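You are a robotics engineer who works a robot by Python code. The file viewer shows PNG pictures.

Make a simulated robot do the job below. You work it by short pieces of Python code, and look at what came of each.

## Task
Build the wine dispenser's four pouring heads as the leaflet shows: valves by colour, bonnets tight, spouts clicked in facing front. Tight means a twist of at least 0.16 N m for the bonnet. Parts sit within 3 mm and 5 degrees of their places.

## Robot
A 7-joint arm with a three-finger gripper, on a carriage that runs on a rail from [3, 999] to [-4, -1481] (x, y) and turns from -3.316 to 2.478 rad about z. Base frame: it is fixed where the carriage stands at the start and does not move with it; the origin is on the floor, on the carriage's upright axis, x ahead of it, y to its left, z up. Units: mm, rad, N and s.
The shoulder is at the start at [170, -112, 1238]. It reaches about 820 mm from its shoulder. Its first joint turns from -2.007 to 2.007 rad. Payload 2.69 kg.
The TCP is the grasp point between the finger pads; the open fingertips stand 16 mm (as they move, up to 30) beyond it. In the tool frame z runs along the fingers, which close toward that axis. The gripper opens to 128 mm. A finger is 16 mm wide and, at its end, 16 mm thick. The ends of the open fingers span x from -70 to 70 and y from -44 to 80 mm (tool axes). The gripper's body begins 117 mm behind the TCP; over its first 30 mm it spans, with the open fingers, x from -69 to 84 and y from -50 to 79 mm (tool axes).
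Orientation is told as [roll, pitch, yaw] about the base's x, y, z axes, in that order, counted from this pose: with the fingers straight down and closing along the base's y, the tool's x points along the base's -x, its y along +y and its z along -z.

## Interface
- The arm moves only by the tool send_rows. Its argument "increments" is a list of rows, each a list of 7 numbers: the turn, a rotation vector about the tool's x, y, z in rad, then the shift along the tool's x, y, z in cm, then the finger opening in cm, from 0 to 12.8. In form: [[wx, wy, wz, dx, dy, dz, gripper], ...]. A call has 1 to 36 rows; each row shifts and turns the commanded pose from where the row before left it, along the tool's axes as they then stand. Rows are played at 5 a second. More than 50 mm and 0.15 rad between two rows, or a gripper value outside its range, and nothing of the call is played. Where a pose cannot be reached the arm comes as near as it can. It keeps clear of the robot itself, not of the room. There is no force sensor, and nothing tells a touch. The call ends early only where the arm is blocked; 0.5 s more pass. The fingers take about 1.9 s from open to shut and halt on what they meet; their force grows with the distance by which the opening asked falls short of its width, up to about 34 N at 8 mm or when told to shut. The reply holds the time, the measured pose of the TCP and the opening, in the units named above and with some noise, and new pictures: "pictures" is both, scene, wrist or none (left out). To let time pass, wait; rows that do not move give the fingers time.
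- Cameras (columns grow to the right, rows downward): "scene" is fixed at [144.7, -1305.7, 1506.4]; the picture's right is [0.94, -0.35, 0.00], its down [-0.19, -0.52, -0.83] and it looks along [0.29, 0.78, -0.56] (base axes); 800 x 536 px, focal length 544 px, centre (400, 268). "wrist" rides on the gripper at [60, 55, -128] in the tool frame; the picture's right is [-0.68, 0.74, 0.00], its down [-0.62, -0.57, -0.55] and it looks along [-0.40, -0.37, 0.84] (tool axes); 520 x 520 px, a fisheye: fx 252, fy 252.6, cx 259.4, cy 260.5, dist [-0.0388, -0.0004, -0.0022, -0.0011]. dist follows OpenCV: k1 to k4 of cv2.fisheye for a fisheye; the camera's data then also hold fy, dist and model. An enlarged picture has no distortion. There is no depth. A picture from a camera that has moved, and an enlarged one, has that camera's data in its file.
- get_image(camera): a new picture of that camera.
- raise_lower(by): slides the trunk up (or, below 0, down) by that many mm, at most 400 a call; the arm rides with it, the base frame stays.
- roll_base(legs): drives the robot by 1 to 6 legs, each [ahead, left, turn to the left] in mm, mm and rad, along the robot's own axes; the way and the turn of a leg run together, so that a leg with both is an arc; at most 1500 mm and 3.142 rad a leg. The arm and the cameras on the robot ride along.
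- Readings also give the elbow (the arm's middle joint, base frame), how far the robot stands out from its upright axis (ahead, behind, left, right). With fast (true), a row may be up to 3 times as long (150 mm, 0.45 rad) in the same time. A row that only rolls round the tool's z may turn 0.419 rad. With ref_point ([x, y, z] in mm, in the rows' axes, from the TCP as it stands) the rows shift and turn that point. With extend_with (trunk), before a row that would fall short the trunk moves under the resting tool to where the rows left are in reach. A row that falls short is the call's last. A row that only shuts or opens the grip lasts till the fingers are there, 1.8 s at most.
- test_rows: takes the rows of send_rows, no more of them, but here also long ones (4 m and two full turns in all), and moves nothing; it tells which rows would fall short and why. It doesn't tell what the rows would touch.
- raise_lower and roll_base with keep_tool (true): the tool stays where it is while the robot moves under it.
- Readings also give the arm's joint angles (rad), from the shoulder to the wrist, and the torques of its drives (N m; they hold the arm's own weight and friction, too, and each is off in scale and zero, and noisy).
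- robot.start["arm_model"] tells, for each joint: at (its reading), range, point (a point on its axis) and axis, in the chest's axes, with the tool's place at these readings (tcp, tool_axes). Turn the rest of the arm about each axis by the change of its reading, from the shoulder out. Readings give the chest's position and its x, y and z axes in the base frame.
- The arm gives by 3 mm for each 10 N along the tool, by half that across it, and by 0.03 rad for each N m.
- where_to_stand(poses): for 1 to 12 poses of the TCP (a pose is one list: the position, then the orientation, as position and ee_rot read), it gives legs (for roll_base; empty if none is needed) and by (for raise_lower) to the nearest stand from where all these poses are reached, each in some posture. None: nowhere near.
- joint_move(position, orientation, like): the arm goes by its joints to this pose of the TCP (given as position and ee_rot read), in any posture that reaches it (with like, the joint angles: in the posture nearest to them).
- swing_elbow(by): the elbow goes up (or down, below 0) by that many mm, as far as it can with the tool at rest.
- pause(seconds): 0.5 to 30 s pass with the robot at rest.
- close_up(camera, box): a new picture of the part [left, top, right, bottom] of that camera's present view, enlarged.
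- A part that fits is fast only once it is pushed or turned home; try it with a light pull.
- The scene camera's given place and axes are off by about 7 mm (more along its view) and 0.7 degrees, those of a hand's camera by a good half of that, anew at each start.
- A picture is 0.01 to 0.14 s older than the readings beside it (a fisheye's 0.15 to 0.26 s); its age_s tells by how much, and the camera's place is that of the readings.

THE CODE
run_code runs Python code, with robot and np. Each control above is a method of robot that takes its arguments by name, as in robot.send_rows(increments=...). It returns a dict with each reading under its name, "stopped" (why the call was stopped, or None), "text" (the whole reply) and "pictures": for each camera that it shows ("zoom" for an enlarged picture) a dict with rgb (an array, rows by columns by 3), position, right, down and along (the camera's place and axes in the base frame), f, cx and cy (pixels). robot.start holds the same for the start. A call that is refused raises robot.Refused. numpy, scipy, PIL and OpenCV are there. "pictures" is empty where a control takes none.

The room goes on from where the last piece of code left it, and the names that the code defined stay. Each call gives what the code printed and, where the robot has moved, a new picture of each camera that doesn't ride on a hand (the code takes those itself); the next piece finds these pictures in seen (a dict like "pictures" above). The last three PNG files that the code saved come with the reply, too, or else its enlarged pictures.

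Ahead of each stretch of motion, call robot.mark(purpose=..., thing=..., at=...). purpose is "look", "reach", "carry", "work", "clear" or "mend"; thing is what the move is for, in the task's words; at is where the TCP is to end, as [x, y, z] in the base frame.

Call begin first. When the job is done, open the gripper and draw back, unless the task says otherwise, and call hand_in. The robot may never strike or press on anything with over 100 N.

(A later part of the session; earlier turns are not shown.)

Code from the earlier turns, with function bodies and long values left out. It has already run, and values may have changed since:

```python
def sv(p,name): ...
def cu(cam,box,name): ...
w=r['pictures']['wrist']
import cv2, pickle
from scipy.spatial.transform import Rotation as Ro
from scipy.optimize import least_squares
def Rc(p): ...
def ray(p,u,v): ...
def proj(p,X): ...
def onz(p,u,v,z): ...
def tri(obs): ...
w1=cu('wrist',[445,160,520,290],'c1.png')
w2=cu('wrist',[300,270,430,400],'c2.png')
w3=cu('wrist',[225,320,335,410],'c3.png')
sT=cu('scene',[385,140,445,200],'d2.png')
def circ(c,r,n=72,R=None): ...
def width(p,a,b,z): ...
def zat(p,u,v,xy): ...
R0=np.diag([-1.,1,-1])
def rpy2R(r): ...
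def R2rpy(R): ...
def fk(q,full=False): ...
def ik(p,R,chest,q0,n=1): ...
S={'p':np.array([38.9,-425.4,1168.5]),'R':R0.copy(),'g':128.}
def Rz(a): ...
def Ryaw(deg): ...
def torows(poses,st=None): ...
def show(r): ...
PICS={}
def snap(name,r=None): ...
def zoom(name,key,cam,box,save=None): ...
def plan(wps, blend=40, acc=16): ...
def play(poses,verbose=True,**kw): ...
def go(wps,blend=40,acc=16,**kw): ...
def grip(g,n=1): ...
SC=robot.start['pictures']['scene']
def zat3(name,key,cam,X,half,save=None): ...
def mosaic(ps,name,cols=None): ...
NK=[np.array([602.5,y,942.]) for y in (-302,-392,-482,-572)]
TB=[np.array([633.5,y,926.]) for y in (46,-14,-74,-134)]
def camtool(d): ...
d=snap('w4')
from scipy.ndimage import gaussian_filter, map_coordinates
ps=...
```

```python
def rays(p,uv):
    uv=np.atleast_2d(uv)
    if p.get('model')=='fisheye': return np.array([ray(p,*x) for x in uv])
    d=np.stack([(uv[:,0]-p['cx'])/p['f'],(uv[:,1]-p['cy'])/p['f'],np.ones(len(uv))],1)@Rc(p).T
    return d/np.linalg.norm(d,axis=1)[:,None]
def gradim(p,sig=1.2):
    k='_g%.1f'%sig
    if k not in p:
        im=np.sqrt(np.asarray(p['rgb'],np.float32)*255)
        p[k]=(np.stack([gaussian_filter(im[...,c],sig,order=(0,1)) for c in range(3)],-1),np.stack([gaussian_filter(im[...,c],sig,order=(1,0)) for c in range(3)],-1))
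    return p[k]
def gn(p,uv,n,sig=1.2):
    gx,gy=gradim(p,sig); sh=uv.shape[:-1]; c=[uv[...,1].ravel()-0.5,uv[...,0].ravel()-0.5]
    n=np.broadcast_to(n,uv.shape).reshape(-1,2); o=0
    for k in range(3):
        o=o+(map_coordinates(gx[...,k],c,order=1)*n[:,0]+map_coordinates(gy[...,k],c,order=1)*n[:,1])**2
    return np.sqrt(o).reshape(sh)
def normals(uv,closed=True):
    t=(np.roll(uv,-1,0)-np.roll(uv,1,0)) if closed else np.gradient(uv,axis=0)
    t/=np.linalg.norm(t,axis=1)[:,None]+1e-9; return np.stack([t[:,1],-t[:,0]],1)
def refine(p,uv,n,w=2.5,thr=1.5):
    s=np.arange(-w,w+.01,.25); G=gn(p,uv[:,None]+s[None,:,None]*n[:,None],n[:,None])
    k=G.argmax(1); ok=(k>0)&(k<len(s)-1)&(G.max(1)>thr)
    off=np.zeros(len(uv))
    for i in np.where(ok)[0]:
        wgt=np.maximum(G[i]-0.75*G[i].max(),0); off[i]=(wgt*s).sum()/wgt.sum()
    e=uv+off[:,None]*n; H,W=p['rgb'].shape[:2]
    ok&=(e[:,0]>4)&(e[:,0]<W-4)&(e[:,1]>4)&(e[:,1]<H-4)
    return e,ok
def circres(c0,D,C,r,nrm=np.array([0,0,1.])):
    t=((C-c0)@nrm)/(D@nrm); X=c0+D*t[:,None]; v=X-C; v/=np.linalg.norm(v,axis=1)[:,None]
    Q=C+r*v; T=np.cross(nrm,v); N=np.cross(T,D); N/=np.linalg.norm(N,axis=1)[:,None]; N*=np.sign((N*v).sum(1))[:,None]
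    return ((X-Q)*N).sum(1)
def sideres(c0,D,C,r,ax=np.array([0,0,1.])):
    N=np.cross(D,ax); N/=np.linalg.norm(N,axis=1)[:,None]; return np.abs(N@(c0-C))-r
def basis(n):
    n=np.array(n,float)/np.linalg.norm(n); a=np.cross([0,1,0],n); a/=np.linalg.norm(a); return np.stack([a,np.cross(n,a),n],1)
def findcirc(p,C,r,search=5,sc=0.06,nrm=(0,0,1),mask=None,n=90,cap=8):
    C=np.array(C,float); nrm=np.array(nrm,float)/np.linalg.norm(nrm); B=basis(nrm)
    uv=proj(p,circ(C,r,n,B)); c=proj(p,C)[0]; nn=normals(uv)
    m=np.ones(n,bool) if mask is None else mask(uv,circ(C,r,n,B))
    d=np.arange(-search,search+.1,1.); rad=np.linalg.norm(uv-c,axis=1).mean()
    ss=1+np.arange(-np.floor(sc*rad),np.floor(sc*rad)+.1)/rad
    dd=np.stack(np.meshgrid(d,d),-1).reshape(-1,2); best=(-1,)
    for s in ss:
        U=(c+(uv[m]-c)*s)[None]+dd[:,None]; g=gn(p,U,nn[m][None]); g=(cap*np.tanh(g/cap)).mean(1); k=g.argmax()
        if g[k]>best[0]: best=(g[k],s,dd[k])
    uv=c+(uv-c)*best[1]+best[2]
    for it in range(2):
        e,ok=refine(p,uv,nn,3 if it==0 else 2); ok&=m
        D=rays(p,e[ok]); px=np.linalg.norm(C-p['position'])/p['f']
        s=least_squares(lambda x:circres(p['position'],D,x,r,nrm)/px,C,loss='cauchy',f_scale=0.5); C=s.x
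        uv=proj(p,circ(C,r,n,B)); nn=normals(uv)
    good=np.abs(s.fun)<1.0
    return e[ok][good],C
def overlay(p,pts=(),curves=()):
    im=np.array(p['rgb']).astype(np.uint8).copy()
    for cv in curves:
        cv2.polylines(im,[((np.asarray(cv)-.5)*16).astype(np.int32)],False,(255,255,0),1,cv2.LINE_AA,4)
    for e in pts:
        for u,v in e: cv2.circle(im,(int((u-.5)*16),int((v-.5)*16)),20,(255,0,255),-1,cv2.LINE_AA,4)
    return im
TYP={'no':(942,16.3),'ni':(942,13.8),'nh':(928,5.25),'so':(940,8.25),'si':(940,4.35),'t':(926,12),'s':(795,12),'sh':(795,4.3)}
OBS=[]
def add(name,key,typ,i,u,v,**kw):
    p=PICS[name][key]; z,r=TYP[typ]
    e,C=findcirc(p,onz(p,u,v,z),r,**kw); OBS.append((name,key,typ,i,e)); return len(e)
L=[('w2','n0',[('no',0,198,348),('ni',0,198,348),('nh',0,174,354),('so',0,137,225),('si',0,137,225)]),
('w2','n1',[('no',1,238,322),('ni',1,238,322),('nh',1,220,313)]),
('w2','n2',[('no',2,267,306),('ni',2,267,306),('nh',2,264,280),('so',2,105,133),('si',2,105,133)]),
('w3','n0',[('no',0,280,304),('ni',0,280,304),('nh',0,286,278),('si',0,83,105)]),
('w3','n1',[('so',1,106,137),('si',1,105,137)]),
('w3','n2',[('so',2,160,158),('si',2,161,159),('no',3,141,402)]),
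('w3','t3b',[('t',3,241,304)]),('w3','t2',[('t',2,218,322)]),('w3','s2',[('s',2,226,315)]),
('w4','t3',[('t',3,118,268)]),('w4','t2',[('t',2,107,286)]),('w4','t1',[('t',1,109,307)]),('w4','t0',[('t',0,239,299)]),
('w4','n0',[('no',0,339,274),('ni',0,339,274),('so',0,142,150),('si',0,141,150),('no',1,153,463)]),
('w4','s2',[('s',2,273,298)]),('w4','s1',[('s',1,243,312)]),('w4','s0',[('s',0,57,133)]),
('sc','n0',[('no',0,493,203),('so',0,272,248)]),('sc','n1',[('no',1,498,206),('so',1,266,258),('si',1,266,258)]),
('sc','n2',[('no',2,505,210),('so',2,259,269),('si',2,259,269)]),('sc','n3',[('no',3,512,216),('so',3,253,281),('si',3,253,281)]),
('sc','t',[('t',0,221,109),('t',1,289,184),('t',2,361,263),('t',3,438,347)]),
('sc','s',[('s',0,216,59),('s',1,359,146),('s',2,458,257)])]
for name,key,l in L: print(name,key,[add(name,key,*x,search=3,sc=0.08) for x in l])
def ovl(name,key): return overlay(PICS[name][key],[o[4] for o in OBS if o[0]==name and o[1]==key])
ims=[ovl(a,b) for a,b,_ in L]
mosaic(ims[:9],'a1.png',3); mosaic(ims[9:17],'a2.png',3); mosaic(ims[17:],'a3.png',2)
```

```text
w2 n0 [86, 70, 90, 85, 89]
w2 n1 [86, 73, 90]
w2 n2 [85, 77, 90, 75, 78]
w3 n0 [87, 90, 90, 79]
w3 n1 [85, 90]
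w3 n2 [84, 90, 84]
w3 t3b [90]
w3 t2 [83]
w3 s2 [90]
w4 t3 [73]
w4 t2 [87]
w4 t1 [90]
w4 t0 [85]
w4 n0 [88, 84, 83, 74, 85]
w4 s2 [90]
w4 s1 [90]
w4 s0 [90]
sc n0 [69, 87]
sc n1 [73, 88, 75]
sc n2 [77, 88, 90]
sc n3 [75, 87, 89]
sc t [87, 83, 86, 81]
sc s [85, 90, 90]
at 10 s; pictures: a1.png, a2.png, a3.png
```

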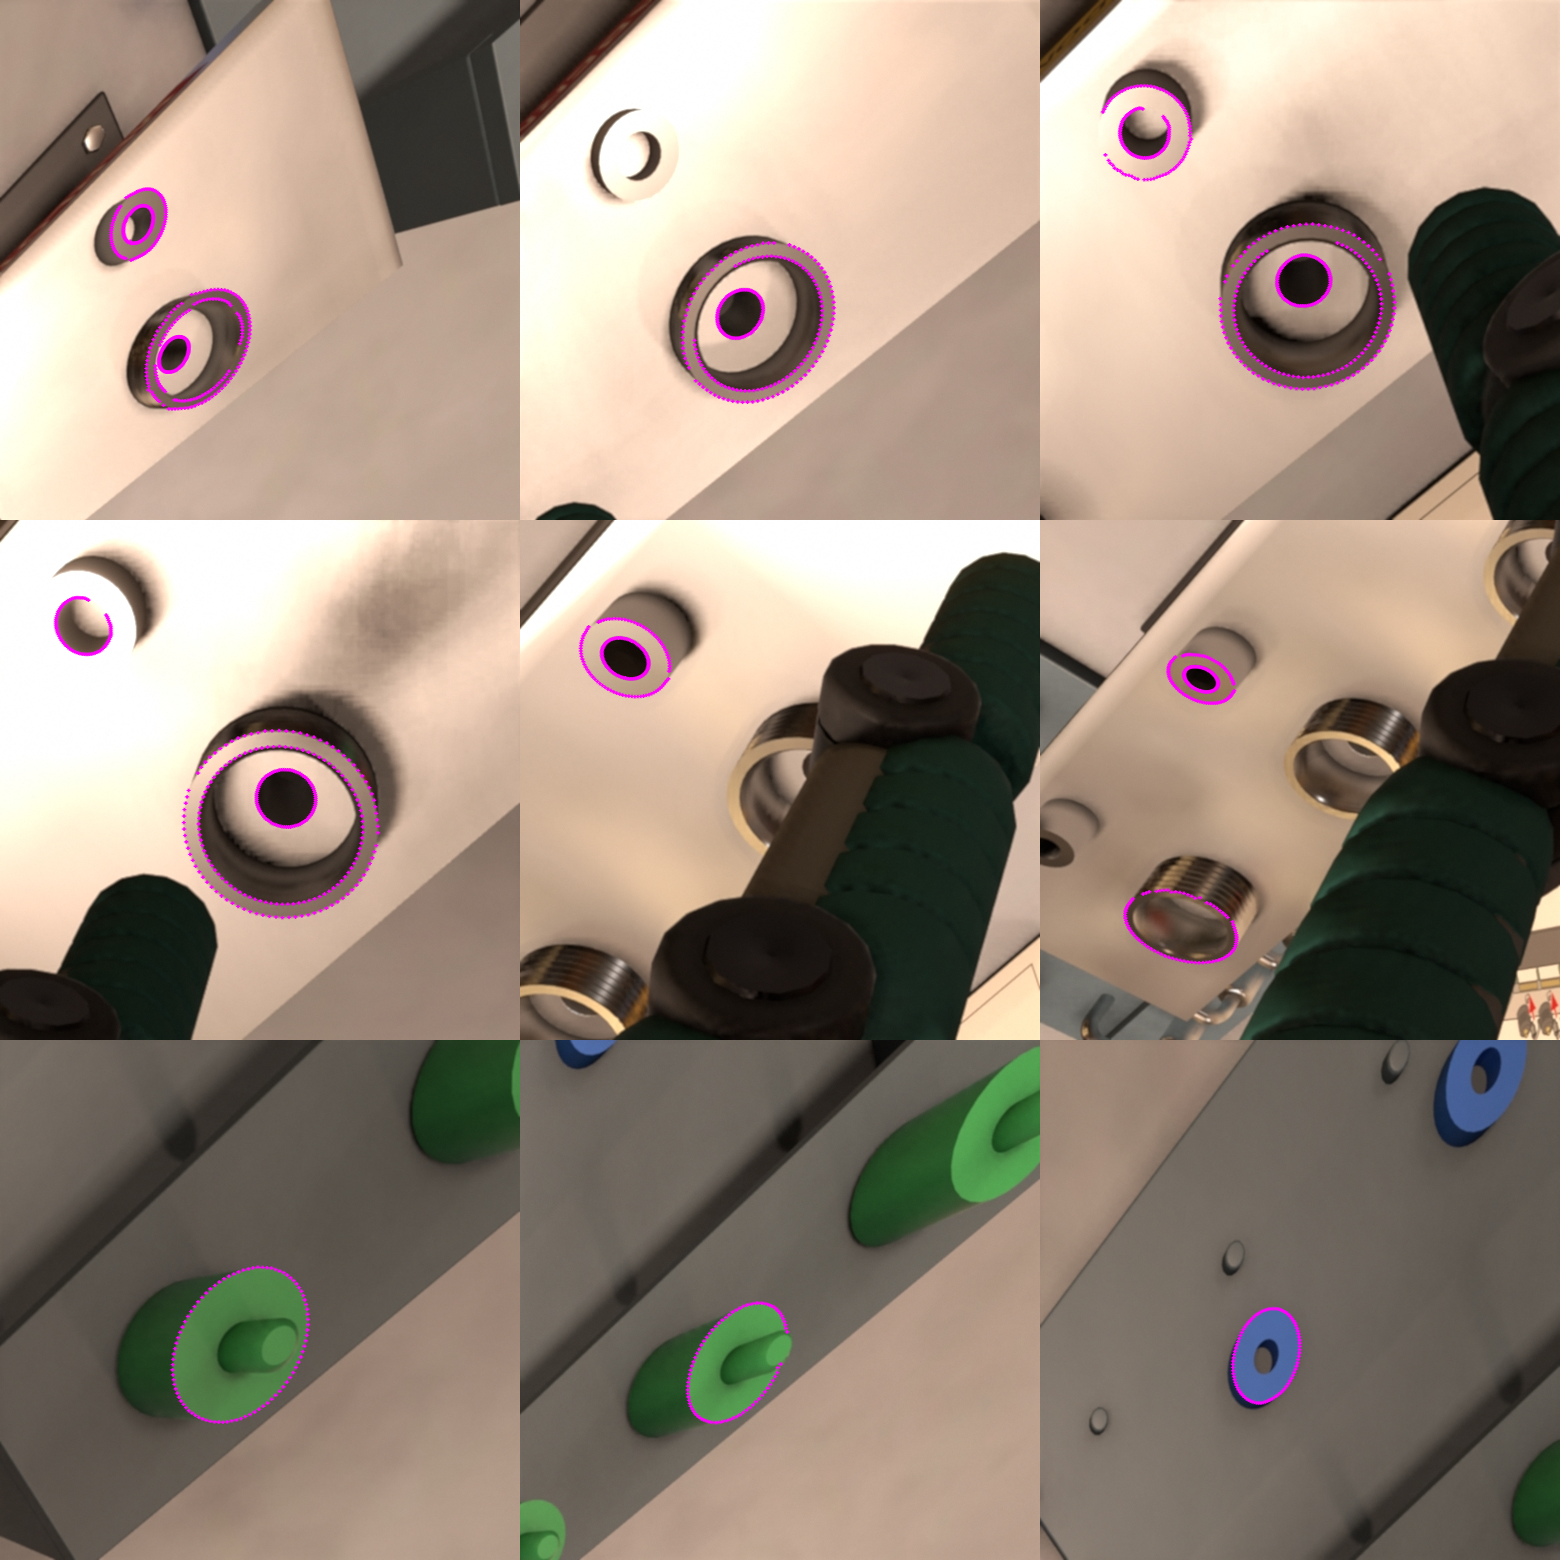

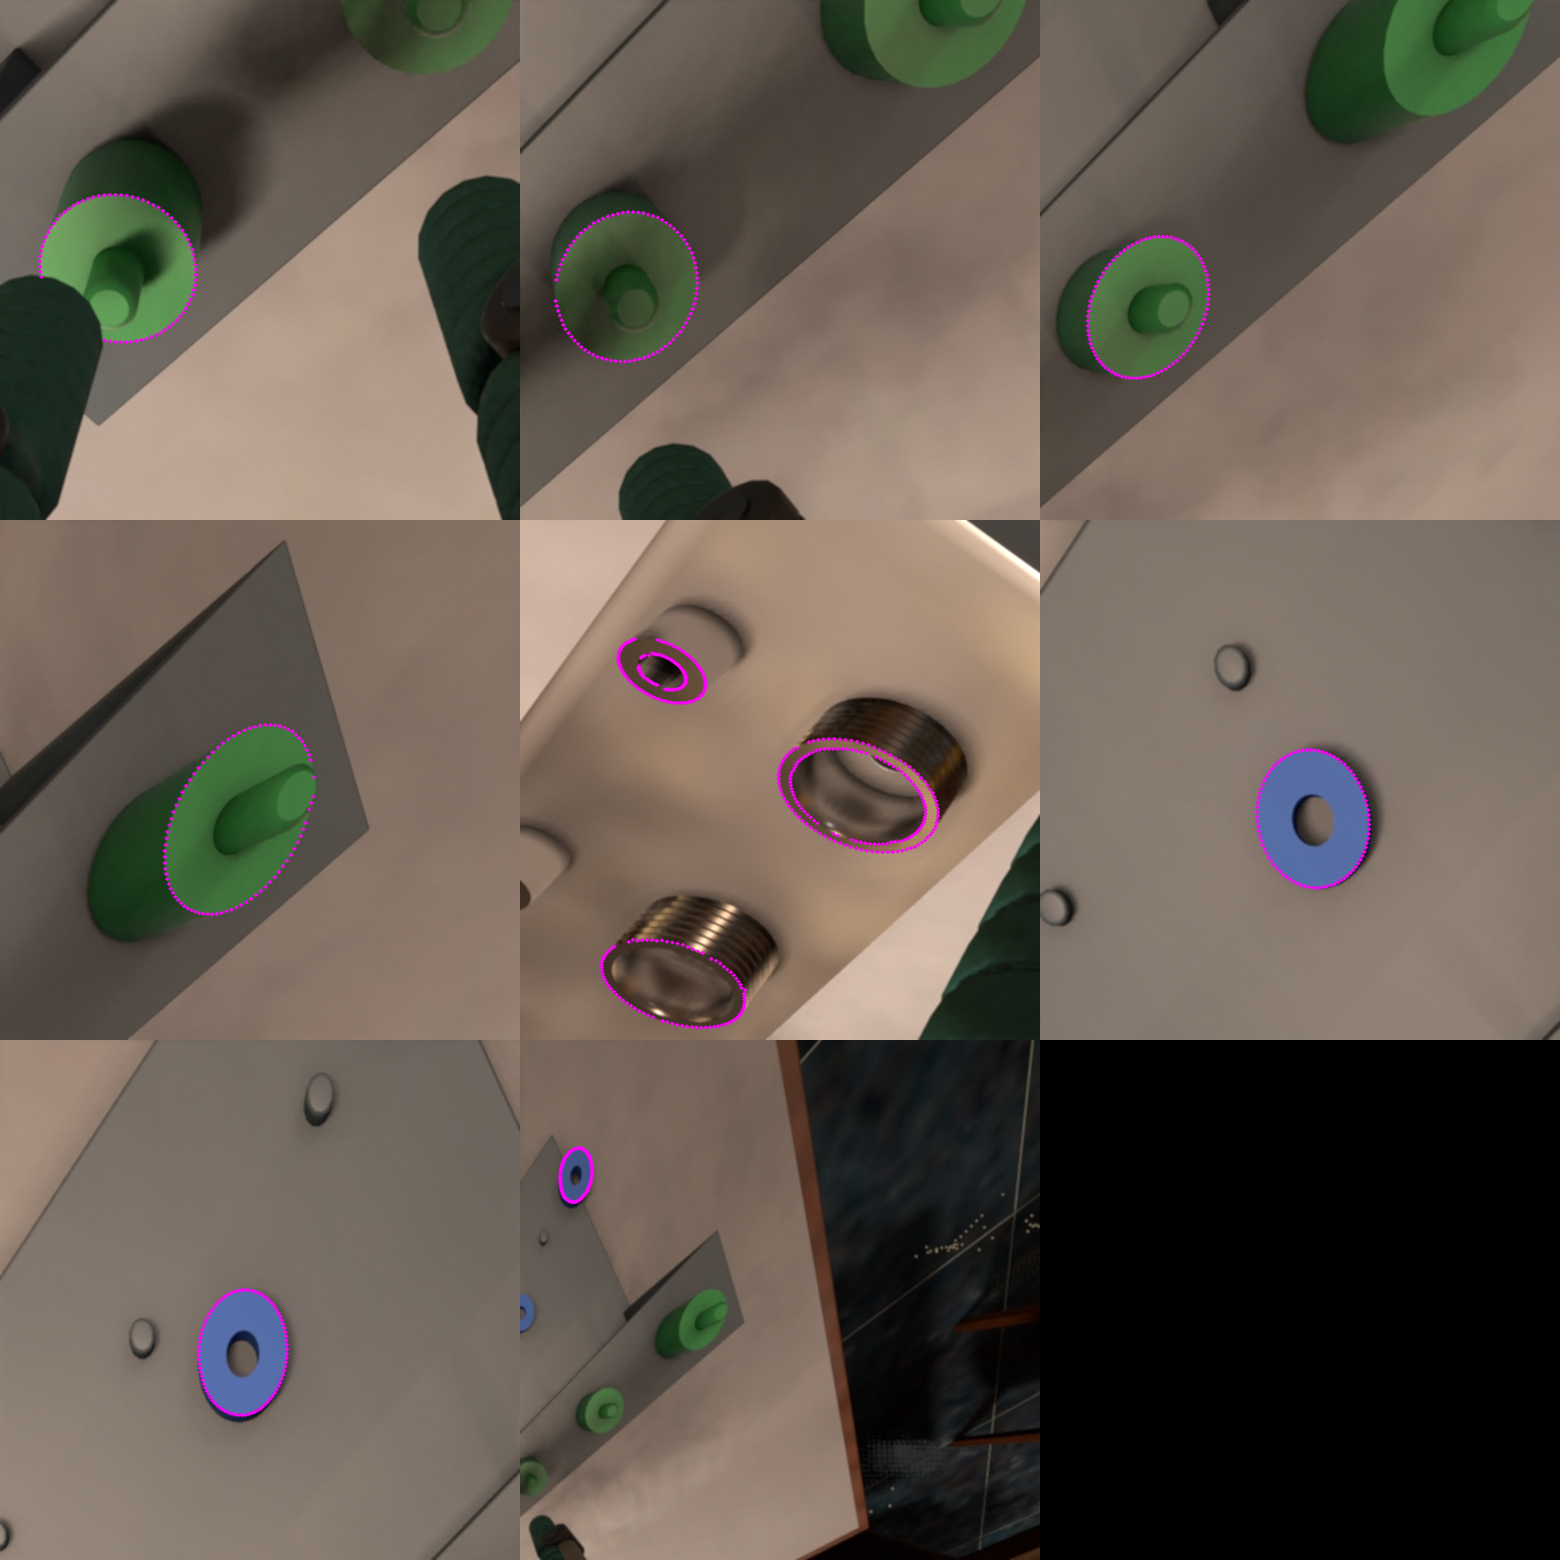

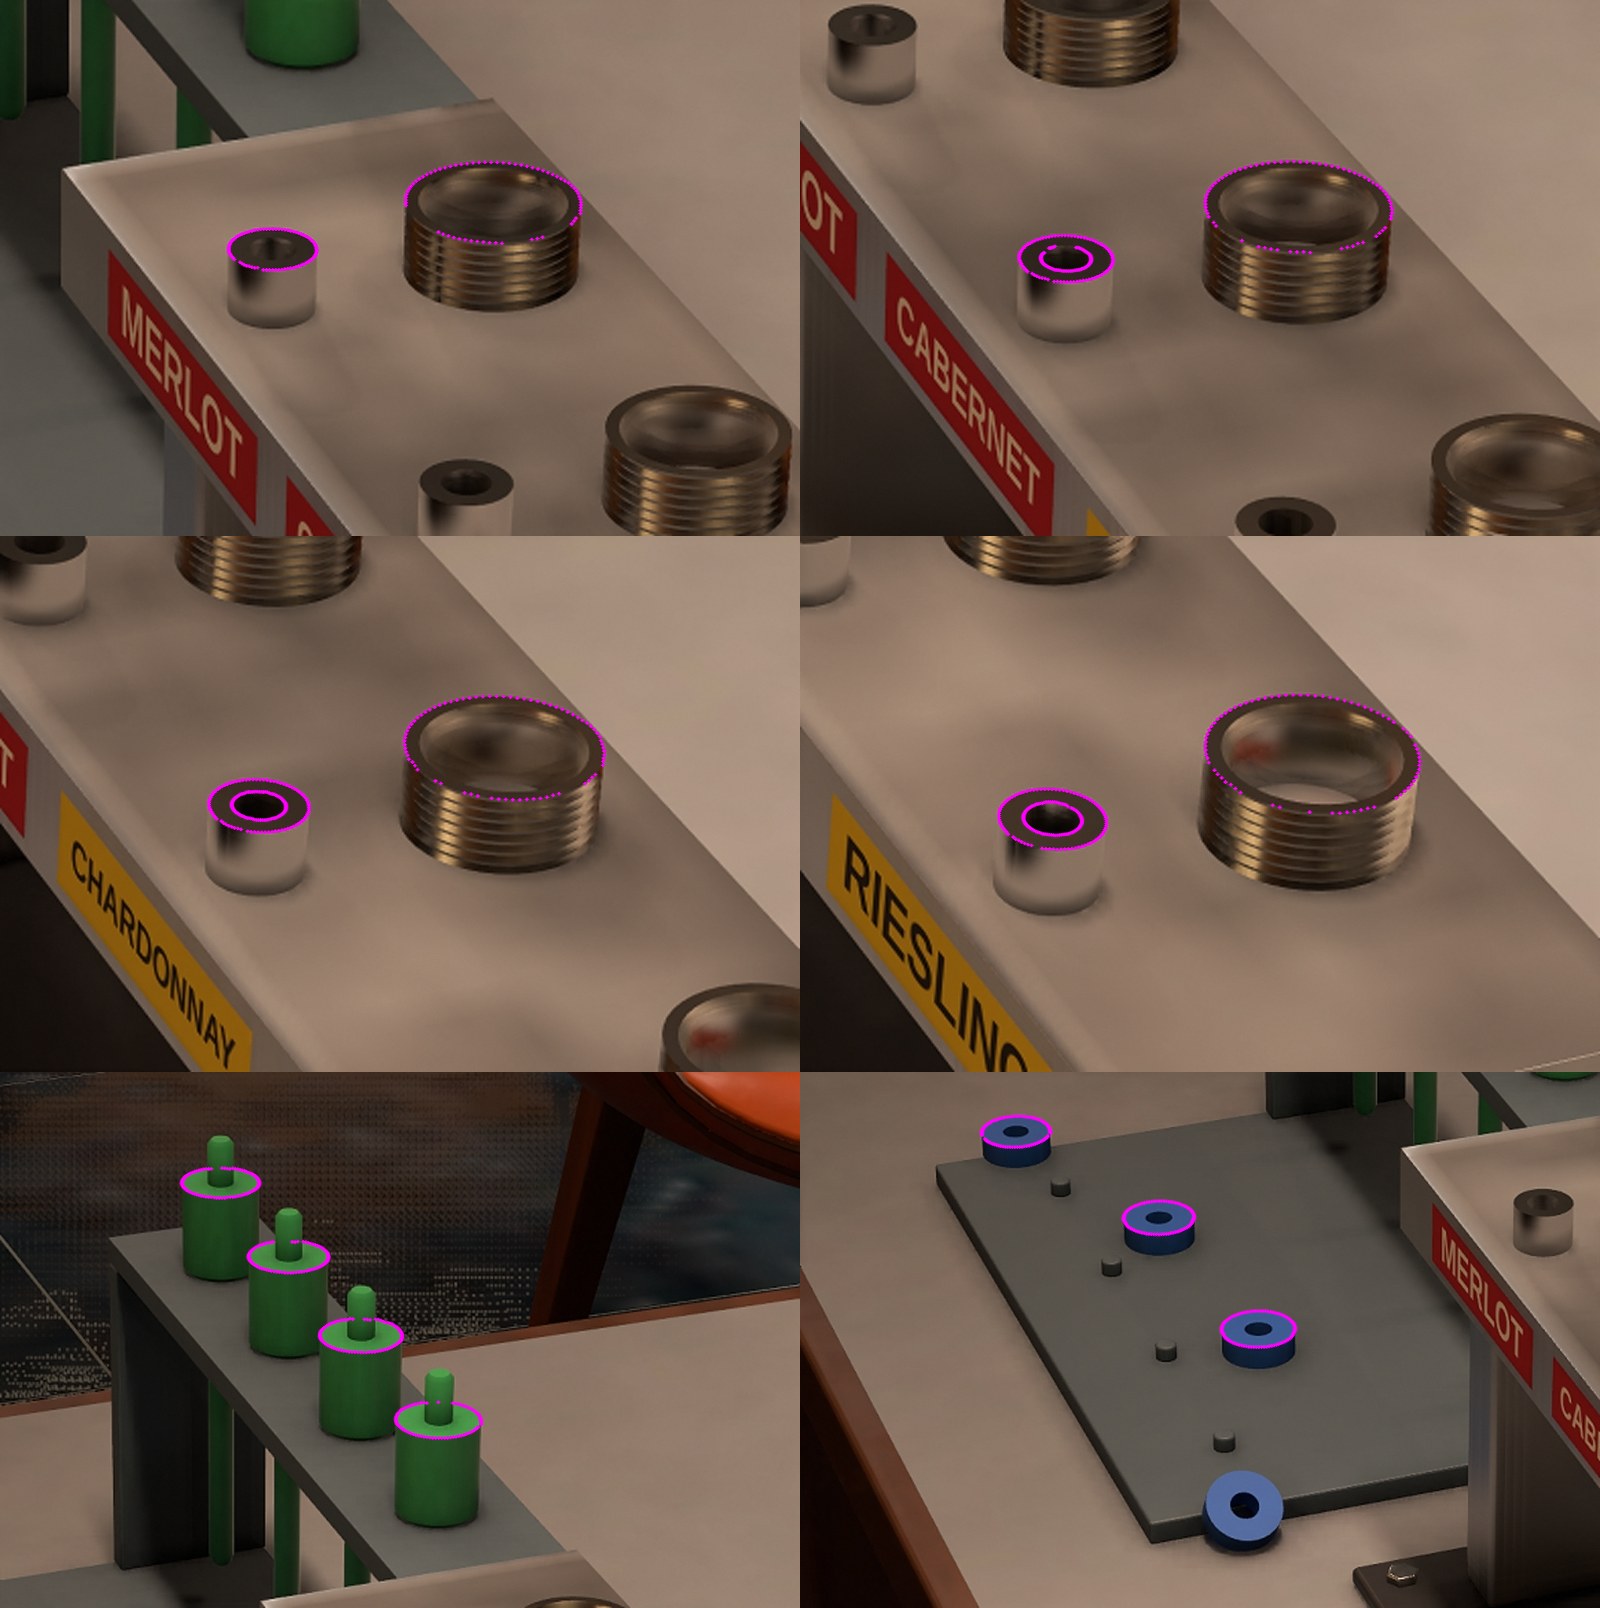

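```python
def sdf_cyl(P,r,z0,z1,f):
    q0=np.hypot(P[...,0],P[...,1])-(r-f); q1=np.abs(P[...,2]-(z0+z1)/2)-((z1-z0)/2-f)
    return np.minimum(np.maximum(q0,q1),0)+np.hypot(np.maximum(q0,0),np.maximum(q1,0))-f
def cylres(c0,D,C,B,r,z0,z1,f):
    o=B.T@(c0-C); d=D@B; tm=-(d@(o-np.array([0,0,(z0+z1)/2]))); h=(z1-z0)/2+r; a=tm-h; b=tm+h
    for _ in range(26):
        m1=a+(b-a)*.382; m2=a+(b-a)*.618
        k=sdf_cyl(o+d*m1[:,None],r,z0,z1,f)<sdf_cyl(o+d*m2[:,None],r,z0,z1,f); b=np.where(k,m2,b); a=np.where(k,a,m1)
    return sdf_cyl(o+d*((a+b)/2)[:,None],r,z0,z1,f)
def hull(p,C,B,r,z0,z1,f,step=3):
    pts=[]
    for a in np.linspace(0,np.pi/2,5):
        pts+= [circ([0,0,z1-f+f*np.sin(a)],r-f+f*np.cos(a)),circ([0,0,z0+f-f*np.sin(a)],r-f+f*np.cos(a))]
    P=np.vstack(pts); uv=proj(p,P@B.T+C); k=cv2.convexHull(uv.astype(np.float32),returnPoints=False).ravel(); k=np.r_[k,k[0]]
    s=np.r_[0,np.cumsum(np.linalg.norm(np.diff(uv[k],axis=0),axis=1))]; t=np.arange(0,s[-1],step)
    return np.stack([np.interp(t,s,uv[k,0]),np.interp(t,s,uv[k,1])],1),np.interp(t,s,P[k,2])
def findcyl(p,C,B,r,z0,z1,f,zr,search=6,mask=None,cap=6,shift=(0,0),w=3,sig=1.2):
    uv,z=hull(p,C,B,r,z0,z1,f); nn=normals(uv); m=(z>=zr[0])&(z<=zr[1]); uv=uv+np.array(shift)
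    if mask is not None: m&=mask(uv)
    uv,nn=uv[m],nn[m]; d=np.arange(-search,search+.1,1.); dd=np.stack(np.meshgrid(d,d),-1).reshape(-1,2)
    g=(cap*np.tanh(gn(p,uv[None]+dd[:,None],nn[None])/cap)).mean(1); k=g.argmax()
    e,ok=refine(p,uv+dd[k],nn,w,thr=1.0); return e[ok],dd[k]+np.array(shift)
FA=np.radians([90,-30,210])
def finger(k,g,zt,tilt=0.,dr=0.):
    e=np.array([np.cos(FA[k]),np.sin(FA[k]),0]); B=Ro.from_rotvec(np.cross([0,0,1],e)*tilt).as_matrix()
    return e*(g/2+8+dr)+np.array([0,0,zt]),B
CAMP=np.array([59.3,54.4,-128.6]); CAMR=R0.T@Rc(w)
def toolpose(d):
    u,_,vt=np.linalg.svd(Rc(d['wrist'])@CAMR.T); R=u@vt
    return d['wrist']['position']-R@CAMP,R
for k in ('w1','w2','w3','w4'):
    p_,R_=toolpose(PICS[k]); print(k,p_-PICS[k]['cmd'][0],PICS[k]['p']-PICS[k]['cmd'][0],R2rpy(R_)*1000)
ims=[]
for name,key,zt in (('w2','wf',30),('w2','fing',30),('w4','fing6',30),('w1','tipL',16)):
    d=PICS[name]; p_,R_=toolpose(d); cur=[]
    for k in range(3):
        C,B=finger(k,d['g'],zt); cur.append(hull(d[key],p_+R_@C,R_@B,8,-36,0,2.5)[0])
    ims.append(overlay(d[key],[],cur))
mosaic(ims,'a1.png',2)
```

```text
w1 [-1.45  0.26 -0.19] [-0.5  0.4 -0.5] [ 1.82 -0.15  0.52]
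w2 [ 0.55  0.97 -0.38] [-0.1  0.9 -0.1] [ 2.52  2.4  -2.58]
w3 [-0.13  0.54 -0.84] [ 2.7 -0.2  0.2] [-0.34  2.63 -5.35]
w4 [-0.85 -0.21 -0.74] [ 0.1 -0.8  0. ] [ 2.08  3.79 -3.02]
at 10 s; pictures: a1.png
```

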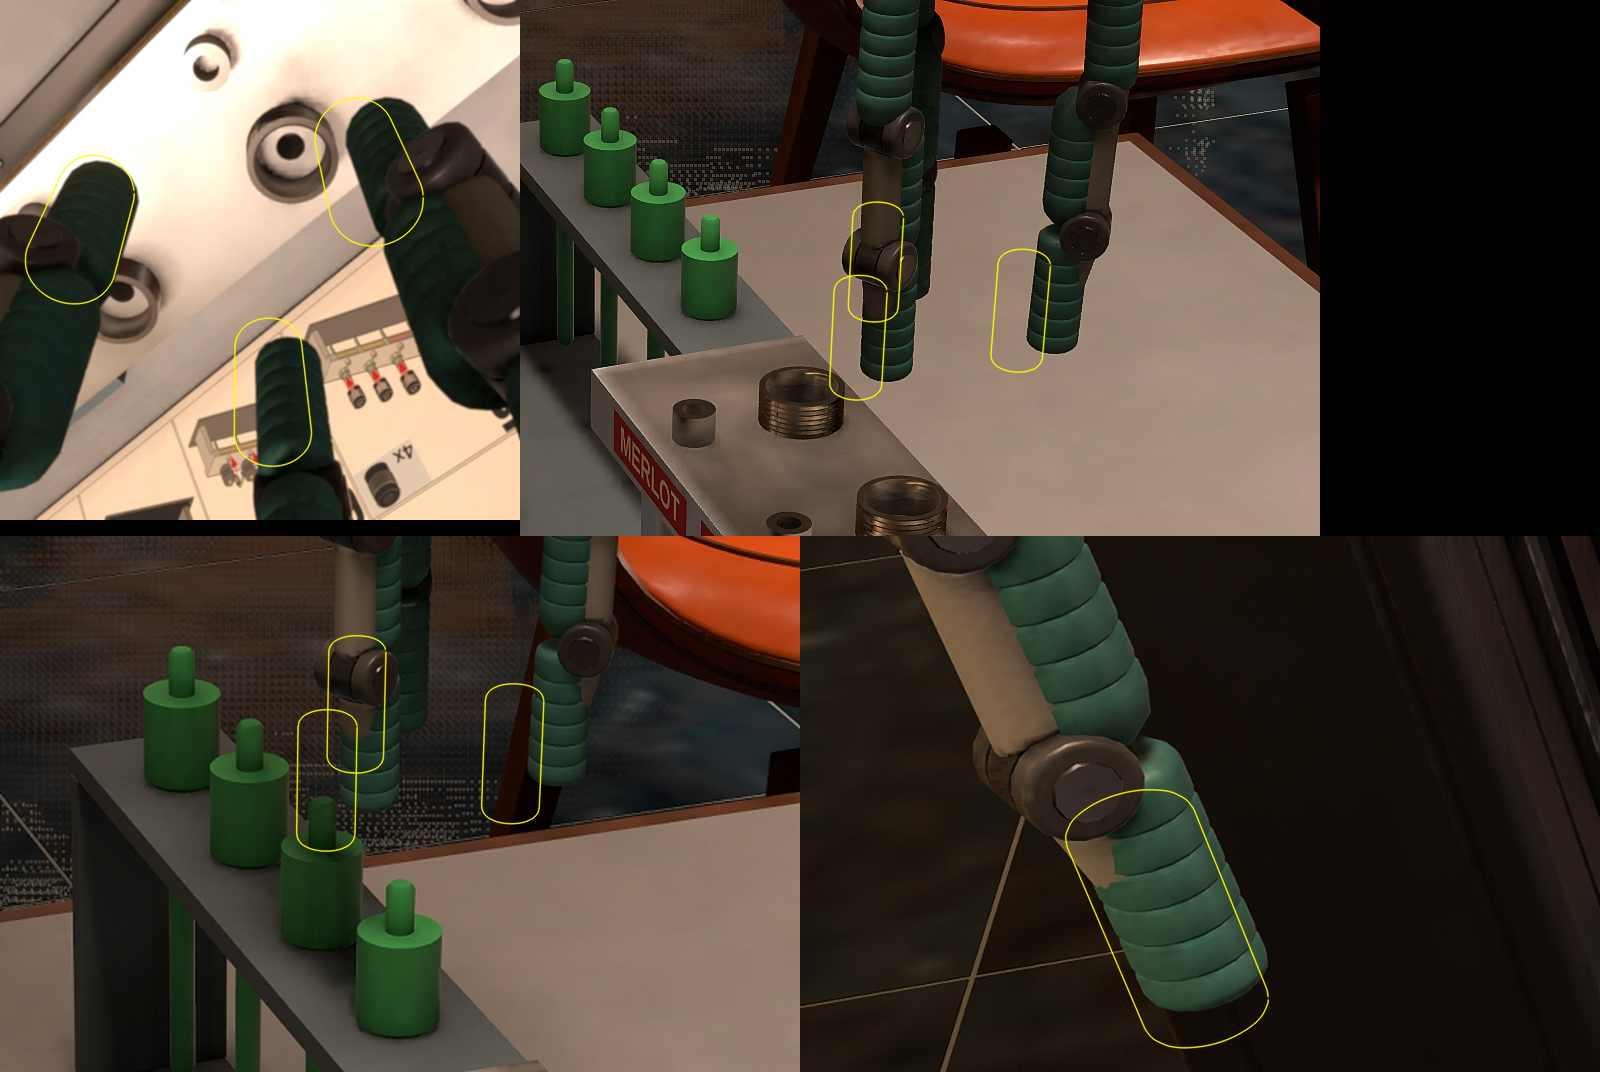

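```python
PICS['w0']={'wrist':w,'cmd':(np.array([38.9,-425.4,1168.5]),R0,128),'p':np.array(robot.start['position']),'R':rpy2R(robot.start['ee_rot']),'g':127.9,'q':np.array(robot.start['joint angles']),'chest':np.array(robot.start['chest position']),'z1':w1,'z2':w2,'z3':w3}
zoom('w4','fA','wrist',[270,180,330,240]);zoom('w4','fB','wrist',[185,200,245,260]);zoom('w4','fC','wrist',[245,255,305,315])
FOB=[]
def addf(name,key,k,shift,zr=(-16,1),mask=None,search=8,r=7.7,zt=None):
    d=PICS[name]; p_,R_=toolpose(d); C,B=finger(k,d['g'],zt or (16 if d['g']>120 else 30))
    e,sh=findcyl(d[key],p_+R_@C,R_@B,r,-60,0,2.5,zr,search=search,mask=mask,shift=shift,w=4); 
    return e,sh
FL=[('w4','wf',0,(28,5),lambda uv:~((uv[:,0]>405)&(uv[:,1]>125))),('w4','wf',1,(4,6),None),('w4','wf',2,(22,20),None),
('w2','wf',0,(28,5),lambda uv:~((uv[:,0]>405)&(uv[:,1]>120))),('w2','wf',1,(4,6),None),('w2','wf',2,(22,20),None),
('w2','fing',1,(31,-19),None),('w2','fing',2,(36,-20),None),('w3','fing',1,(32,-24),None),('w3','fing',2,(36,-24),None),
('w4','fing6',1,(43,-41),None),('w4','fing6',2,(47,-39),None),
('w1','tipL',1,(0,-37),None),('w1','tipM',0,(5,-35),None),('w1','tipR',2,(10,-35),None),('w0','z3',2,(20,15),None),('w0','z1',0,(5,0),lambda uv:uv[:,0]<160)]
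for name,key,k,sh,m in FL:
    e,s2=addf(name,key,k,sh,mask=m,search=(14 if name in('w0','w1') else 6) if key!='z1' else 5); FOB.append((name,key,k,e)); print(name,key,k,len(e),s2)
def ovf(name,key): return overlay(PICS[name][key],[o[3] for o in FOB if o[0]==name and o[1]==key])
mosaic([ovf('w4','wf'),ovf('w2','wf'),ovf('w0','z3'),ovf('w0','z1')],'a1.png',2)
mosaic([ovf('w2','fing'),ovf('w3','fing'),ovf('w4','fing6'),ovf('w1','tipL'),ovf('w1','tipM'),ovf('w1','tipR')],'a2.png',2)
mosaic([PICS['w4'][k] for k in('fA','fB','fC')],'a3.png')
```

```text
w4 wf 0 48 [22.  7.]
w4 wf 1 20 [10.  7.]
w4 wf 2 52 [18. 21.]
w2 wf 0 46 [31. -1.]
w2 wf 1 62 [3. 4.]
w2 wf 2 59 [20. 18.]
w2 fing 1 49 [ 31. -19.]
w2 fing 2 49 [ 36. -16.]
w3 fing 1 41 [ 30. -22.]
w3 fing 2 42 [ 32. -21.]
w4 fing6 1 44 [ 44. -42.]
w4 fing6 2 46 [ 45. -42.]
w1 tipL 1 83 [  1. -35.]
w1 tipM 0 91 [ 13. -40.]
w1 tipR 2 69 [ 18. -33.]
w0 z3 2 73 [23. 14.]
w0 z1 0 21 [7. 1.]
at 10 s; pictures: a1.png, a2.png, a3.png
```

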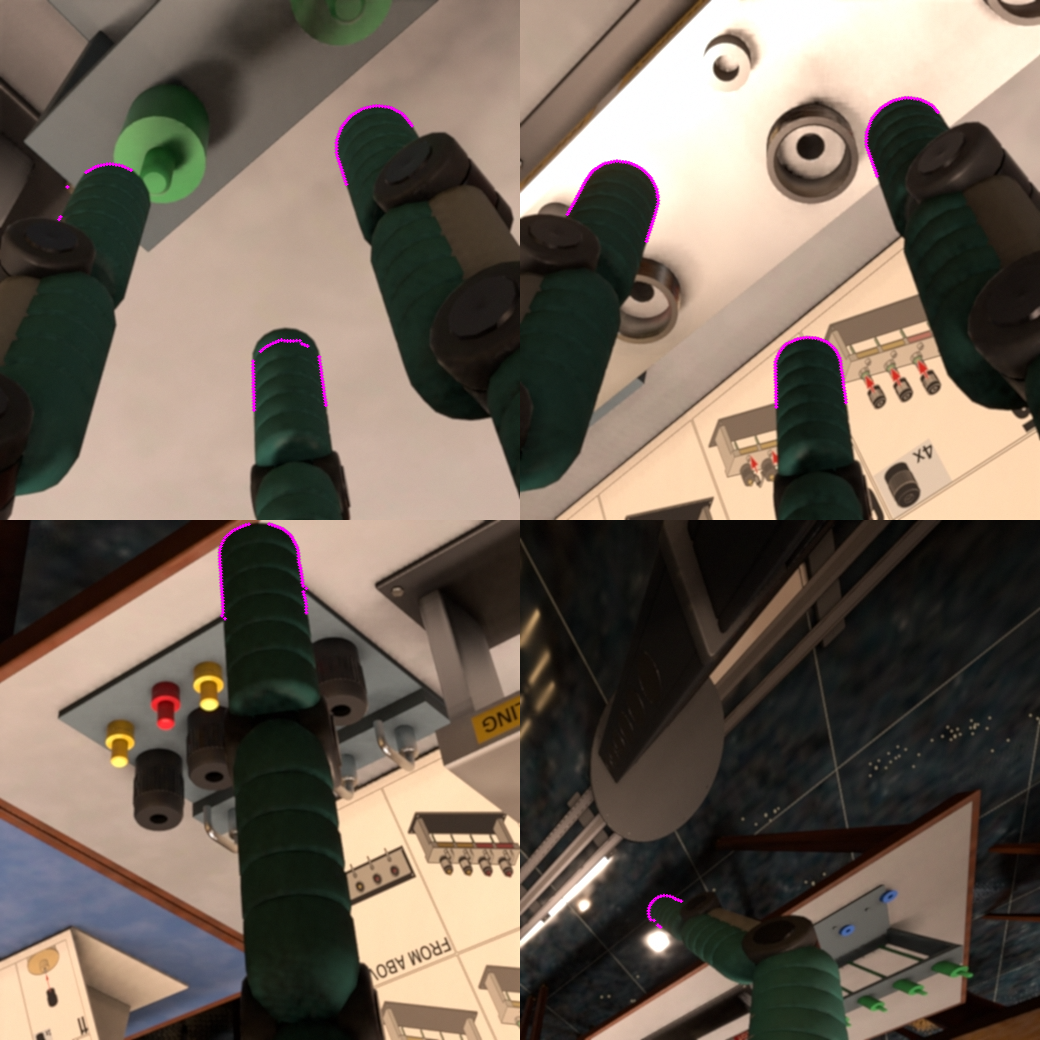

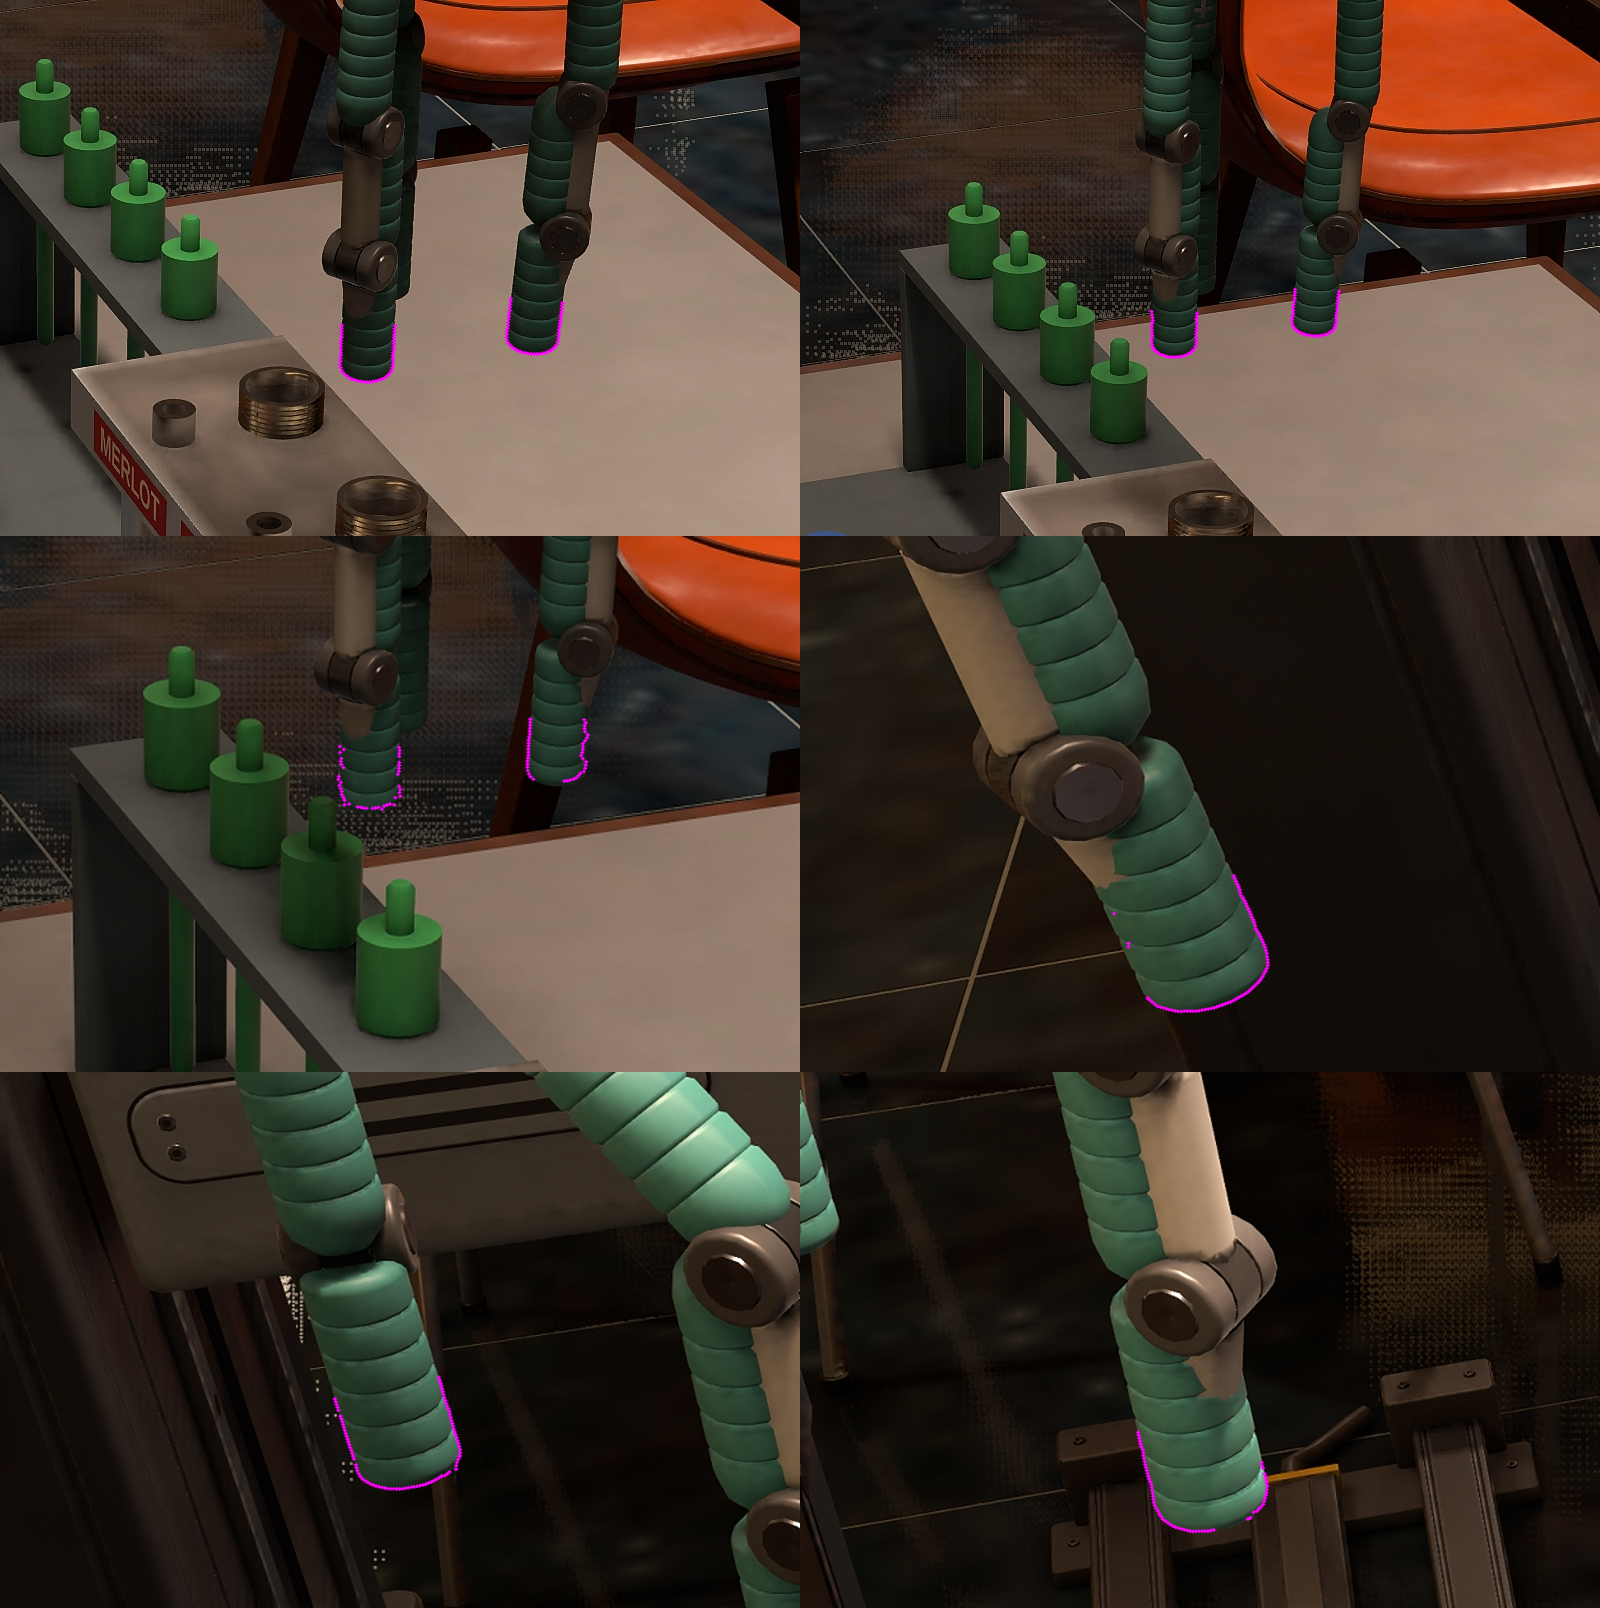

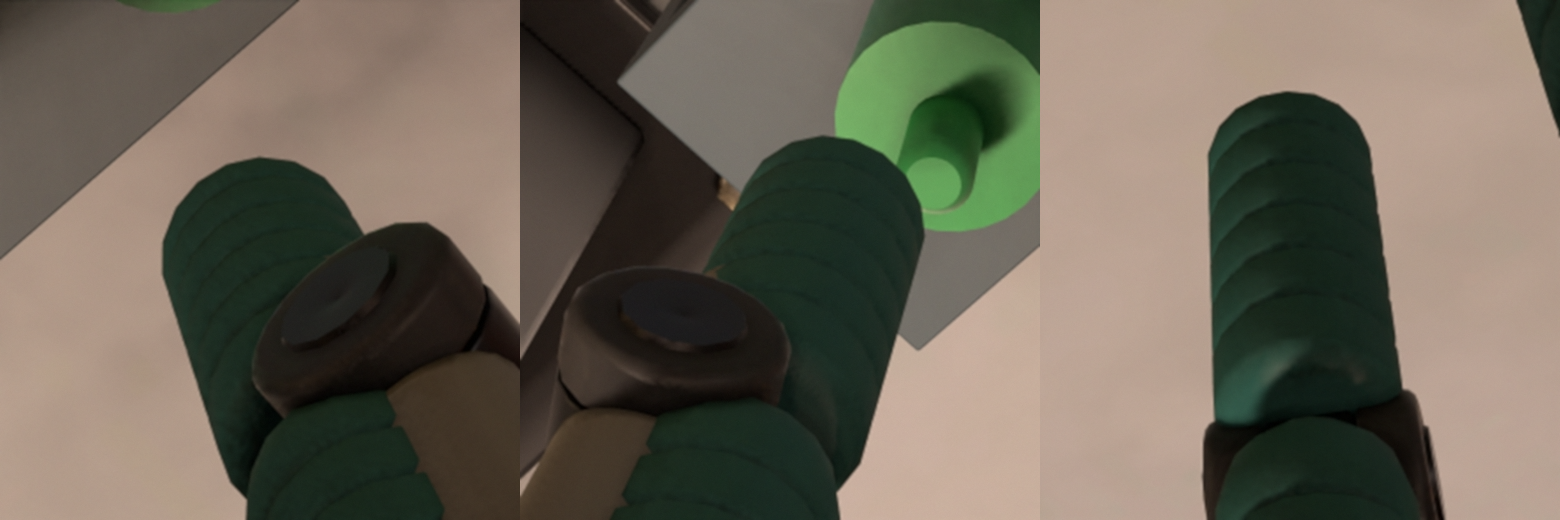

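```python
FOB=[o for o in FOB if o[1] not in('wf',)]
for key,k,sh,m in (('fA',0,(40,25),lambda uv:~((uv[:,0]>345)&(uv[:,1]>205))),('fB',1,(45,18),lambda uv:~((uv[:,0]<215)&(uv[:,1]>245))),('fC',2,(42,25),None)):
    e,s2=addf('w4',key,k,sh,mask=m,search=22,r=7.4,zr=(-22,1)); FOB.append(('w4',key,k,e)); print(key,len(e),s2)
mosaic([ovf('w4',k) for k in('fA','fB','fC')],'a1.png')
RCS=Rc(SC); u_,_,vt_=np.linalg.svd(RCS); RCS=u_@vt_
def camdirs(p,e):
    d=np.stack([(e[:,0]-p['cx'])/p['f'],(e[:,1]-p['cy'])/p['f'],np.ones(len(e))],1); return d/np.linalg.norm(d,axis=1)[:,None]
def iswrist(p): return np.linalg.norm(p['position']-SC['position'])>1
def rv(x): return Ro.from_rotvec(x).as_matrix()
class Par:
    def __init__(s): s.n={}; s.x0=[]; s.sig=[]
    def add(s,k,v,sig):
        v=np.atleast_1d(np.array(v,float)); s.n[k]=slice(len(s.x0),len(s.x0)+len(v)); s.x0+=list(v); s.sig+=list(np.broadcast_to(sig,v.shape))
    def get(s,x): return {k:x[v] for k,v in s.n.items()}
def meanpose(d):
    p_,R_=toolpose(d); p=0.55*p_+0.45*d['p']
    return p,Ro.from_matrix([R_,d['R']]).mean().as_matrix()
LAGD={'w2':np.array([-.8,-.55,.2]),'w3':np.array([-.2,-.96,.2]),'w4':np.array([-.2,-.8,.56])}
def runBA():
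    P=Par(); P.add('he',[0]*3,5); P.add('her',[0]*3,10); P.add('sc',[0]*3,8); P.add('scr',[0]*3,15)
    P.add('disp',[600,-440,935,0],[50,50,50,50]); P.add('pitch',90,0.3); P.add('sock',[44,-2],2); P.add('hz',-14,3)
    for t in ('no','ni','nh','so','si','t','s'): P.add('r'+t,TYP[t][1],1)
    for i in range(4): P.add('t%d'%i,TB[i][:2],50)
    for i in range(3): P.add('s%d'%i,[530,0],200)
    P.add('tz',920,50); P.add('sz',790,50)
    P.add('fr',7.6,1); P.add('ff',2,1); P.add('fz',[16,30],[0.7,3]); P.add('fdr',[0,0],2); P.add('ft',[0,0],20)
    names=sorted({o[0] for o in OBS+FOB}-{'sc'})
    for n in names: P.add('p'+n,[0]*3,0.55); P.add('q'+n,[0]*3,1.1); P.add('l'+n,0,2)
    MP={n:meanpose(PICS[n]) for n in names}
    DO=[camdirs(PICS[o[0]][o[1]],o[4][::3]) for o in OBS]; DF=[camdirs(PICS[o[0]][o[1]],o[3][::2]) for o in FOB]
    WO=[iswrist(PICS[o[0]][o[1]]) for o in OBS]; WF=[iswrist(PICS[o[0]][o[1]]) for o in FOB]
    x0=np.array(P.x0); sig=np.array(P.sig)
    def f(x,detail=False):
        v=P.get(x); cp=CAMP+v['he']; cR=CAMR@rv(v['her']/1000); sp=SC['position']+v['sc']; sR=RCS@rv(v['scr']/1000)
        TP={n:(MP[n][0]+v['p'+n],rv(v['q'+n]/1000)@MP[n][1]) for n in names}
        Rd=Rz(v['disp'][3]/1000); out=[]
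        for o,D,wr in zip(OBS,DO,WO):
            n,key,t,i,_=o
            if wr: p,R=TP[n]; c0=p+R@cp+v['l'+n][0]*LAGD.get(n,np.zeros(3)); Dw=D@(R@cR).T
            else: c0=sp; Dw=D@sR.T
            if t=='t': C=np.r_[v['t%d'%i],v['tz']]
            elif t=='s': C=np.r_[v['s%d'%i],v['sz']]
            else:
                l=np.array([0,(1.5-i)*v['pitch'][0],0])
                if t in('so','si'): l=l+[-v['sock'][0],0,v['sock'][1]]
                if t=='nh': l=l+[0,0,v['hz'][0]]
                C=v['disp'][:3]+Rd@l
            out.append(circres(c0,Dw,C,v['r'+t][0])/(0.25 if wr else 0.4))
        for o,D,wr in zip(FOB,DF,WF):
            n,key,k,_=o; g=PICS[n]['g']; j=0 if g>120 else 1; C,B=finger(k,g,v['fz'][j],v['ft'][j]/1000,v['fdr'][j])
            if wr: out.append(cylres(cp,D@cR.T,C,B,v['fr'][0],-60,0,v['ff'][0])/0.4)
            else: p,R=TP[n]; out.append(cylres(sp,D@sR.T,p+R@C,R@B,v['fr'][0],-60,0,v['ff'][0])/0.8)
        if detail: return out
        return np.r_[np.concatenate(out),(x-x0)/sig]
    s=least_squares(f,x0,x_scale=np.minimum(sig,2),max_nfev=25,diff_step=None)
    cov=np.linalg.inv(s.jac.T@s.jac); sd=P.get(np.sqrt(np.diag(cov))); v=P.get(s.x)
    for k in v: print(k,v[k],sd[k])
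    print([(o[0],o[1],o[2],round(float(np.sqrt((e**2).mean())),2)) for o,e in zip(OBS+FOB,f(s.x,True)) if np.sqrt((e**2).mean())>0.4])
    return v
V=runBA()
```

```text
fA 107 [47.  9.]
fB 125 [45. 15.]
fC 132 [48. 17.]
he [ 1.79 -1.64  3.12] [0.22 0.15 0.81]
her [ 1.71 -9.24  1.08] [1.02 0.97 0.8 ]
sc [-0.14 11.11 -7.25] [0.93 1.15 1.08]
scr [-5.58 -4.17 -4.6 ] [0.47 0.94 0.88]
disp [ 588.86 -442.37  942.72   -3.01] [0.35 0.41 0.83 0.87]
pitch [90.13] [0.11]
sock [43.06 -1.9 ] [0.06 0.06]
hz [-14.1] [0.11]
rno [16.] [0.03]
rni [13.52] [0.03]
rnh [5.06] [0.02]
rso [7.97] [0.02]
rsi [4.25] [0.02]
rt [11.82] [0.02]
rs [11.83] [0.03]
t0 [615.55  28.68] [0.47 0.68]
t1 [615.34 -31.53] [0.44 0.61]
t2 [615.12 -91.68] [0.41 0.56]
t3 [ 614.92 -151.87] [0.39 0.51]
s0 [499.5   62.96] [0.54 0.69]
s1 [526.77 -14.34] [0.49 0.62]
s2 [533.88 -97.63] [0.46 0.55]
tz [926.61] [0.85]
sz [794.47] [0.87]
fr [7.69] [0.04]
ff [2.09] [0.55]
fz [15.87 30.26] [0.67 0.71]
fdr [ 0.15 -0.04] [0.19 0.08]
ft [ -4.78 -17.38] [13.99  6.75]
pw0 [0. 0. 0.] [0.55 0.55 0.55]
qw0 [ 0. -0.  0.] [1.1 1.1 1.1]
lw0 [0.] [2.]
pw1 [0.05 0.21 0.24] [0.51 0.52 0.49]
qw1 [-0.01  0.05 -0.31] [1.03 1.04 0.95]
lw1 [-0.] [2.]
pw2 [-0.08 -0.82 -0.77] [0.37 0.42 0.34]
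qw2 [ 0.17  0.03 -0.07] [0.84 0.99 0.64]
lw2 [-0.38] [0.38]
pw3 [ 0.11  0.78 -0.55] [0.33 0.44 0.34]
qw3 [ 0.61 -0.98  1.58] [0.73 0.81 0.61]
lw3 [1.89] [0.53]
pw4 [-0.06 -0.22  1.11] [0.37 0.46 0.38]
qw4 [-1.18  0.56 -0.89] [0.74 0.81 0.63]
lw4 [-0.23] [0.62]
[('w2', 'n0', 'no', 0.48), ('w2', 'n0', 'ni', 1.18), ('w2', 'n0', 'nh', 0.56), ('w2', 'n0', 'so', 0.41), ('w3', 'n2', 'si', 0.5), ('w4', 'n0', 'si', 0.54), ('w4', 'n0', 'no', 0.64), ('w4', 's0', 's', 0.41), ('w2', 'fing', 1, 0.51), ('w2', 'fing', 2, 0.48), ('w3', 'fing', 1, 0.8), ('w3', 'fing', 2, 0.6), ('w4', 'fing6', 1, 0.76), ('w4', 'fing6', 2, 0.51), ('w0', 'z3', 2, 0.48), ('w0', 'z1', 0, 0.71), ('w4', 'fA', 0, 0.47), ('w4', 'fB', 1, 0.41), ('w4', 'fC', 2, 0.72)]
at 10 s; pictures: a1.png
```

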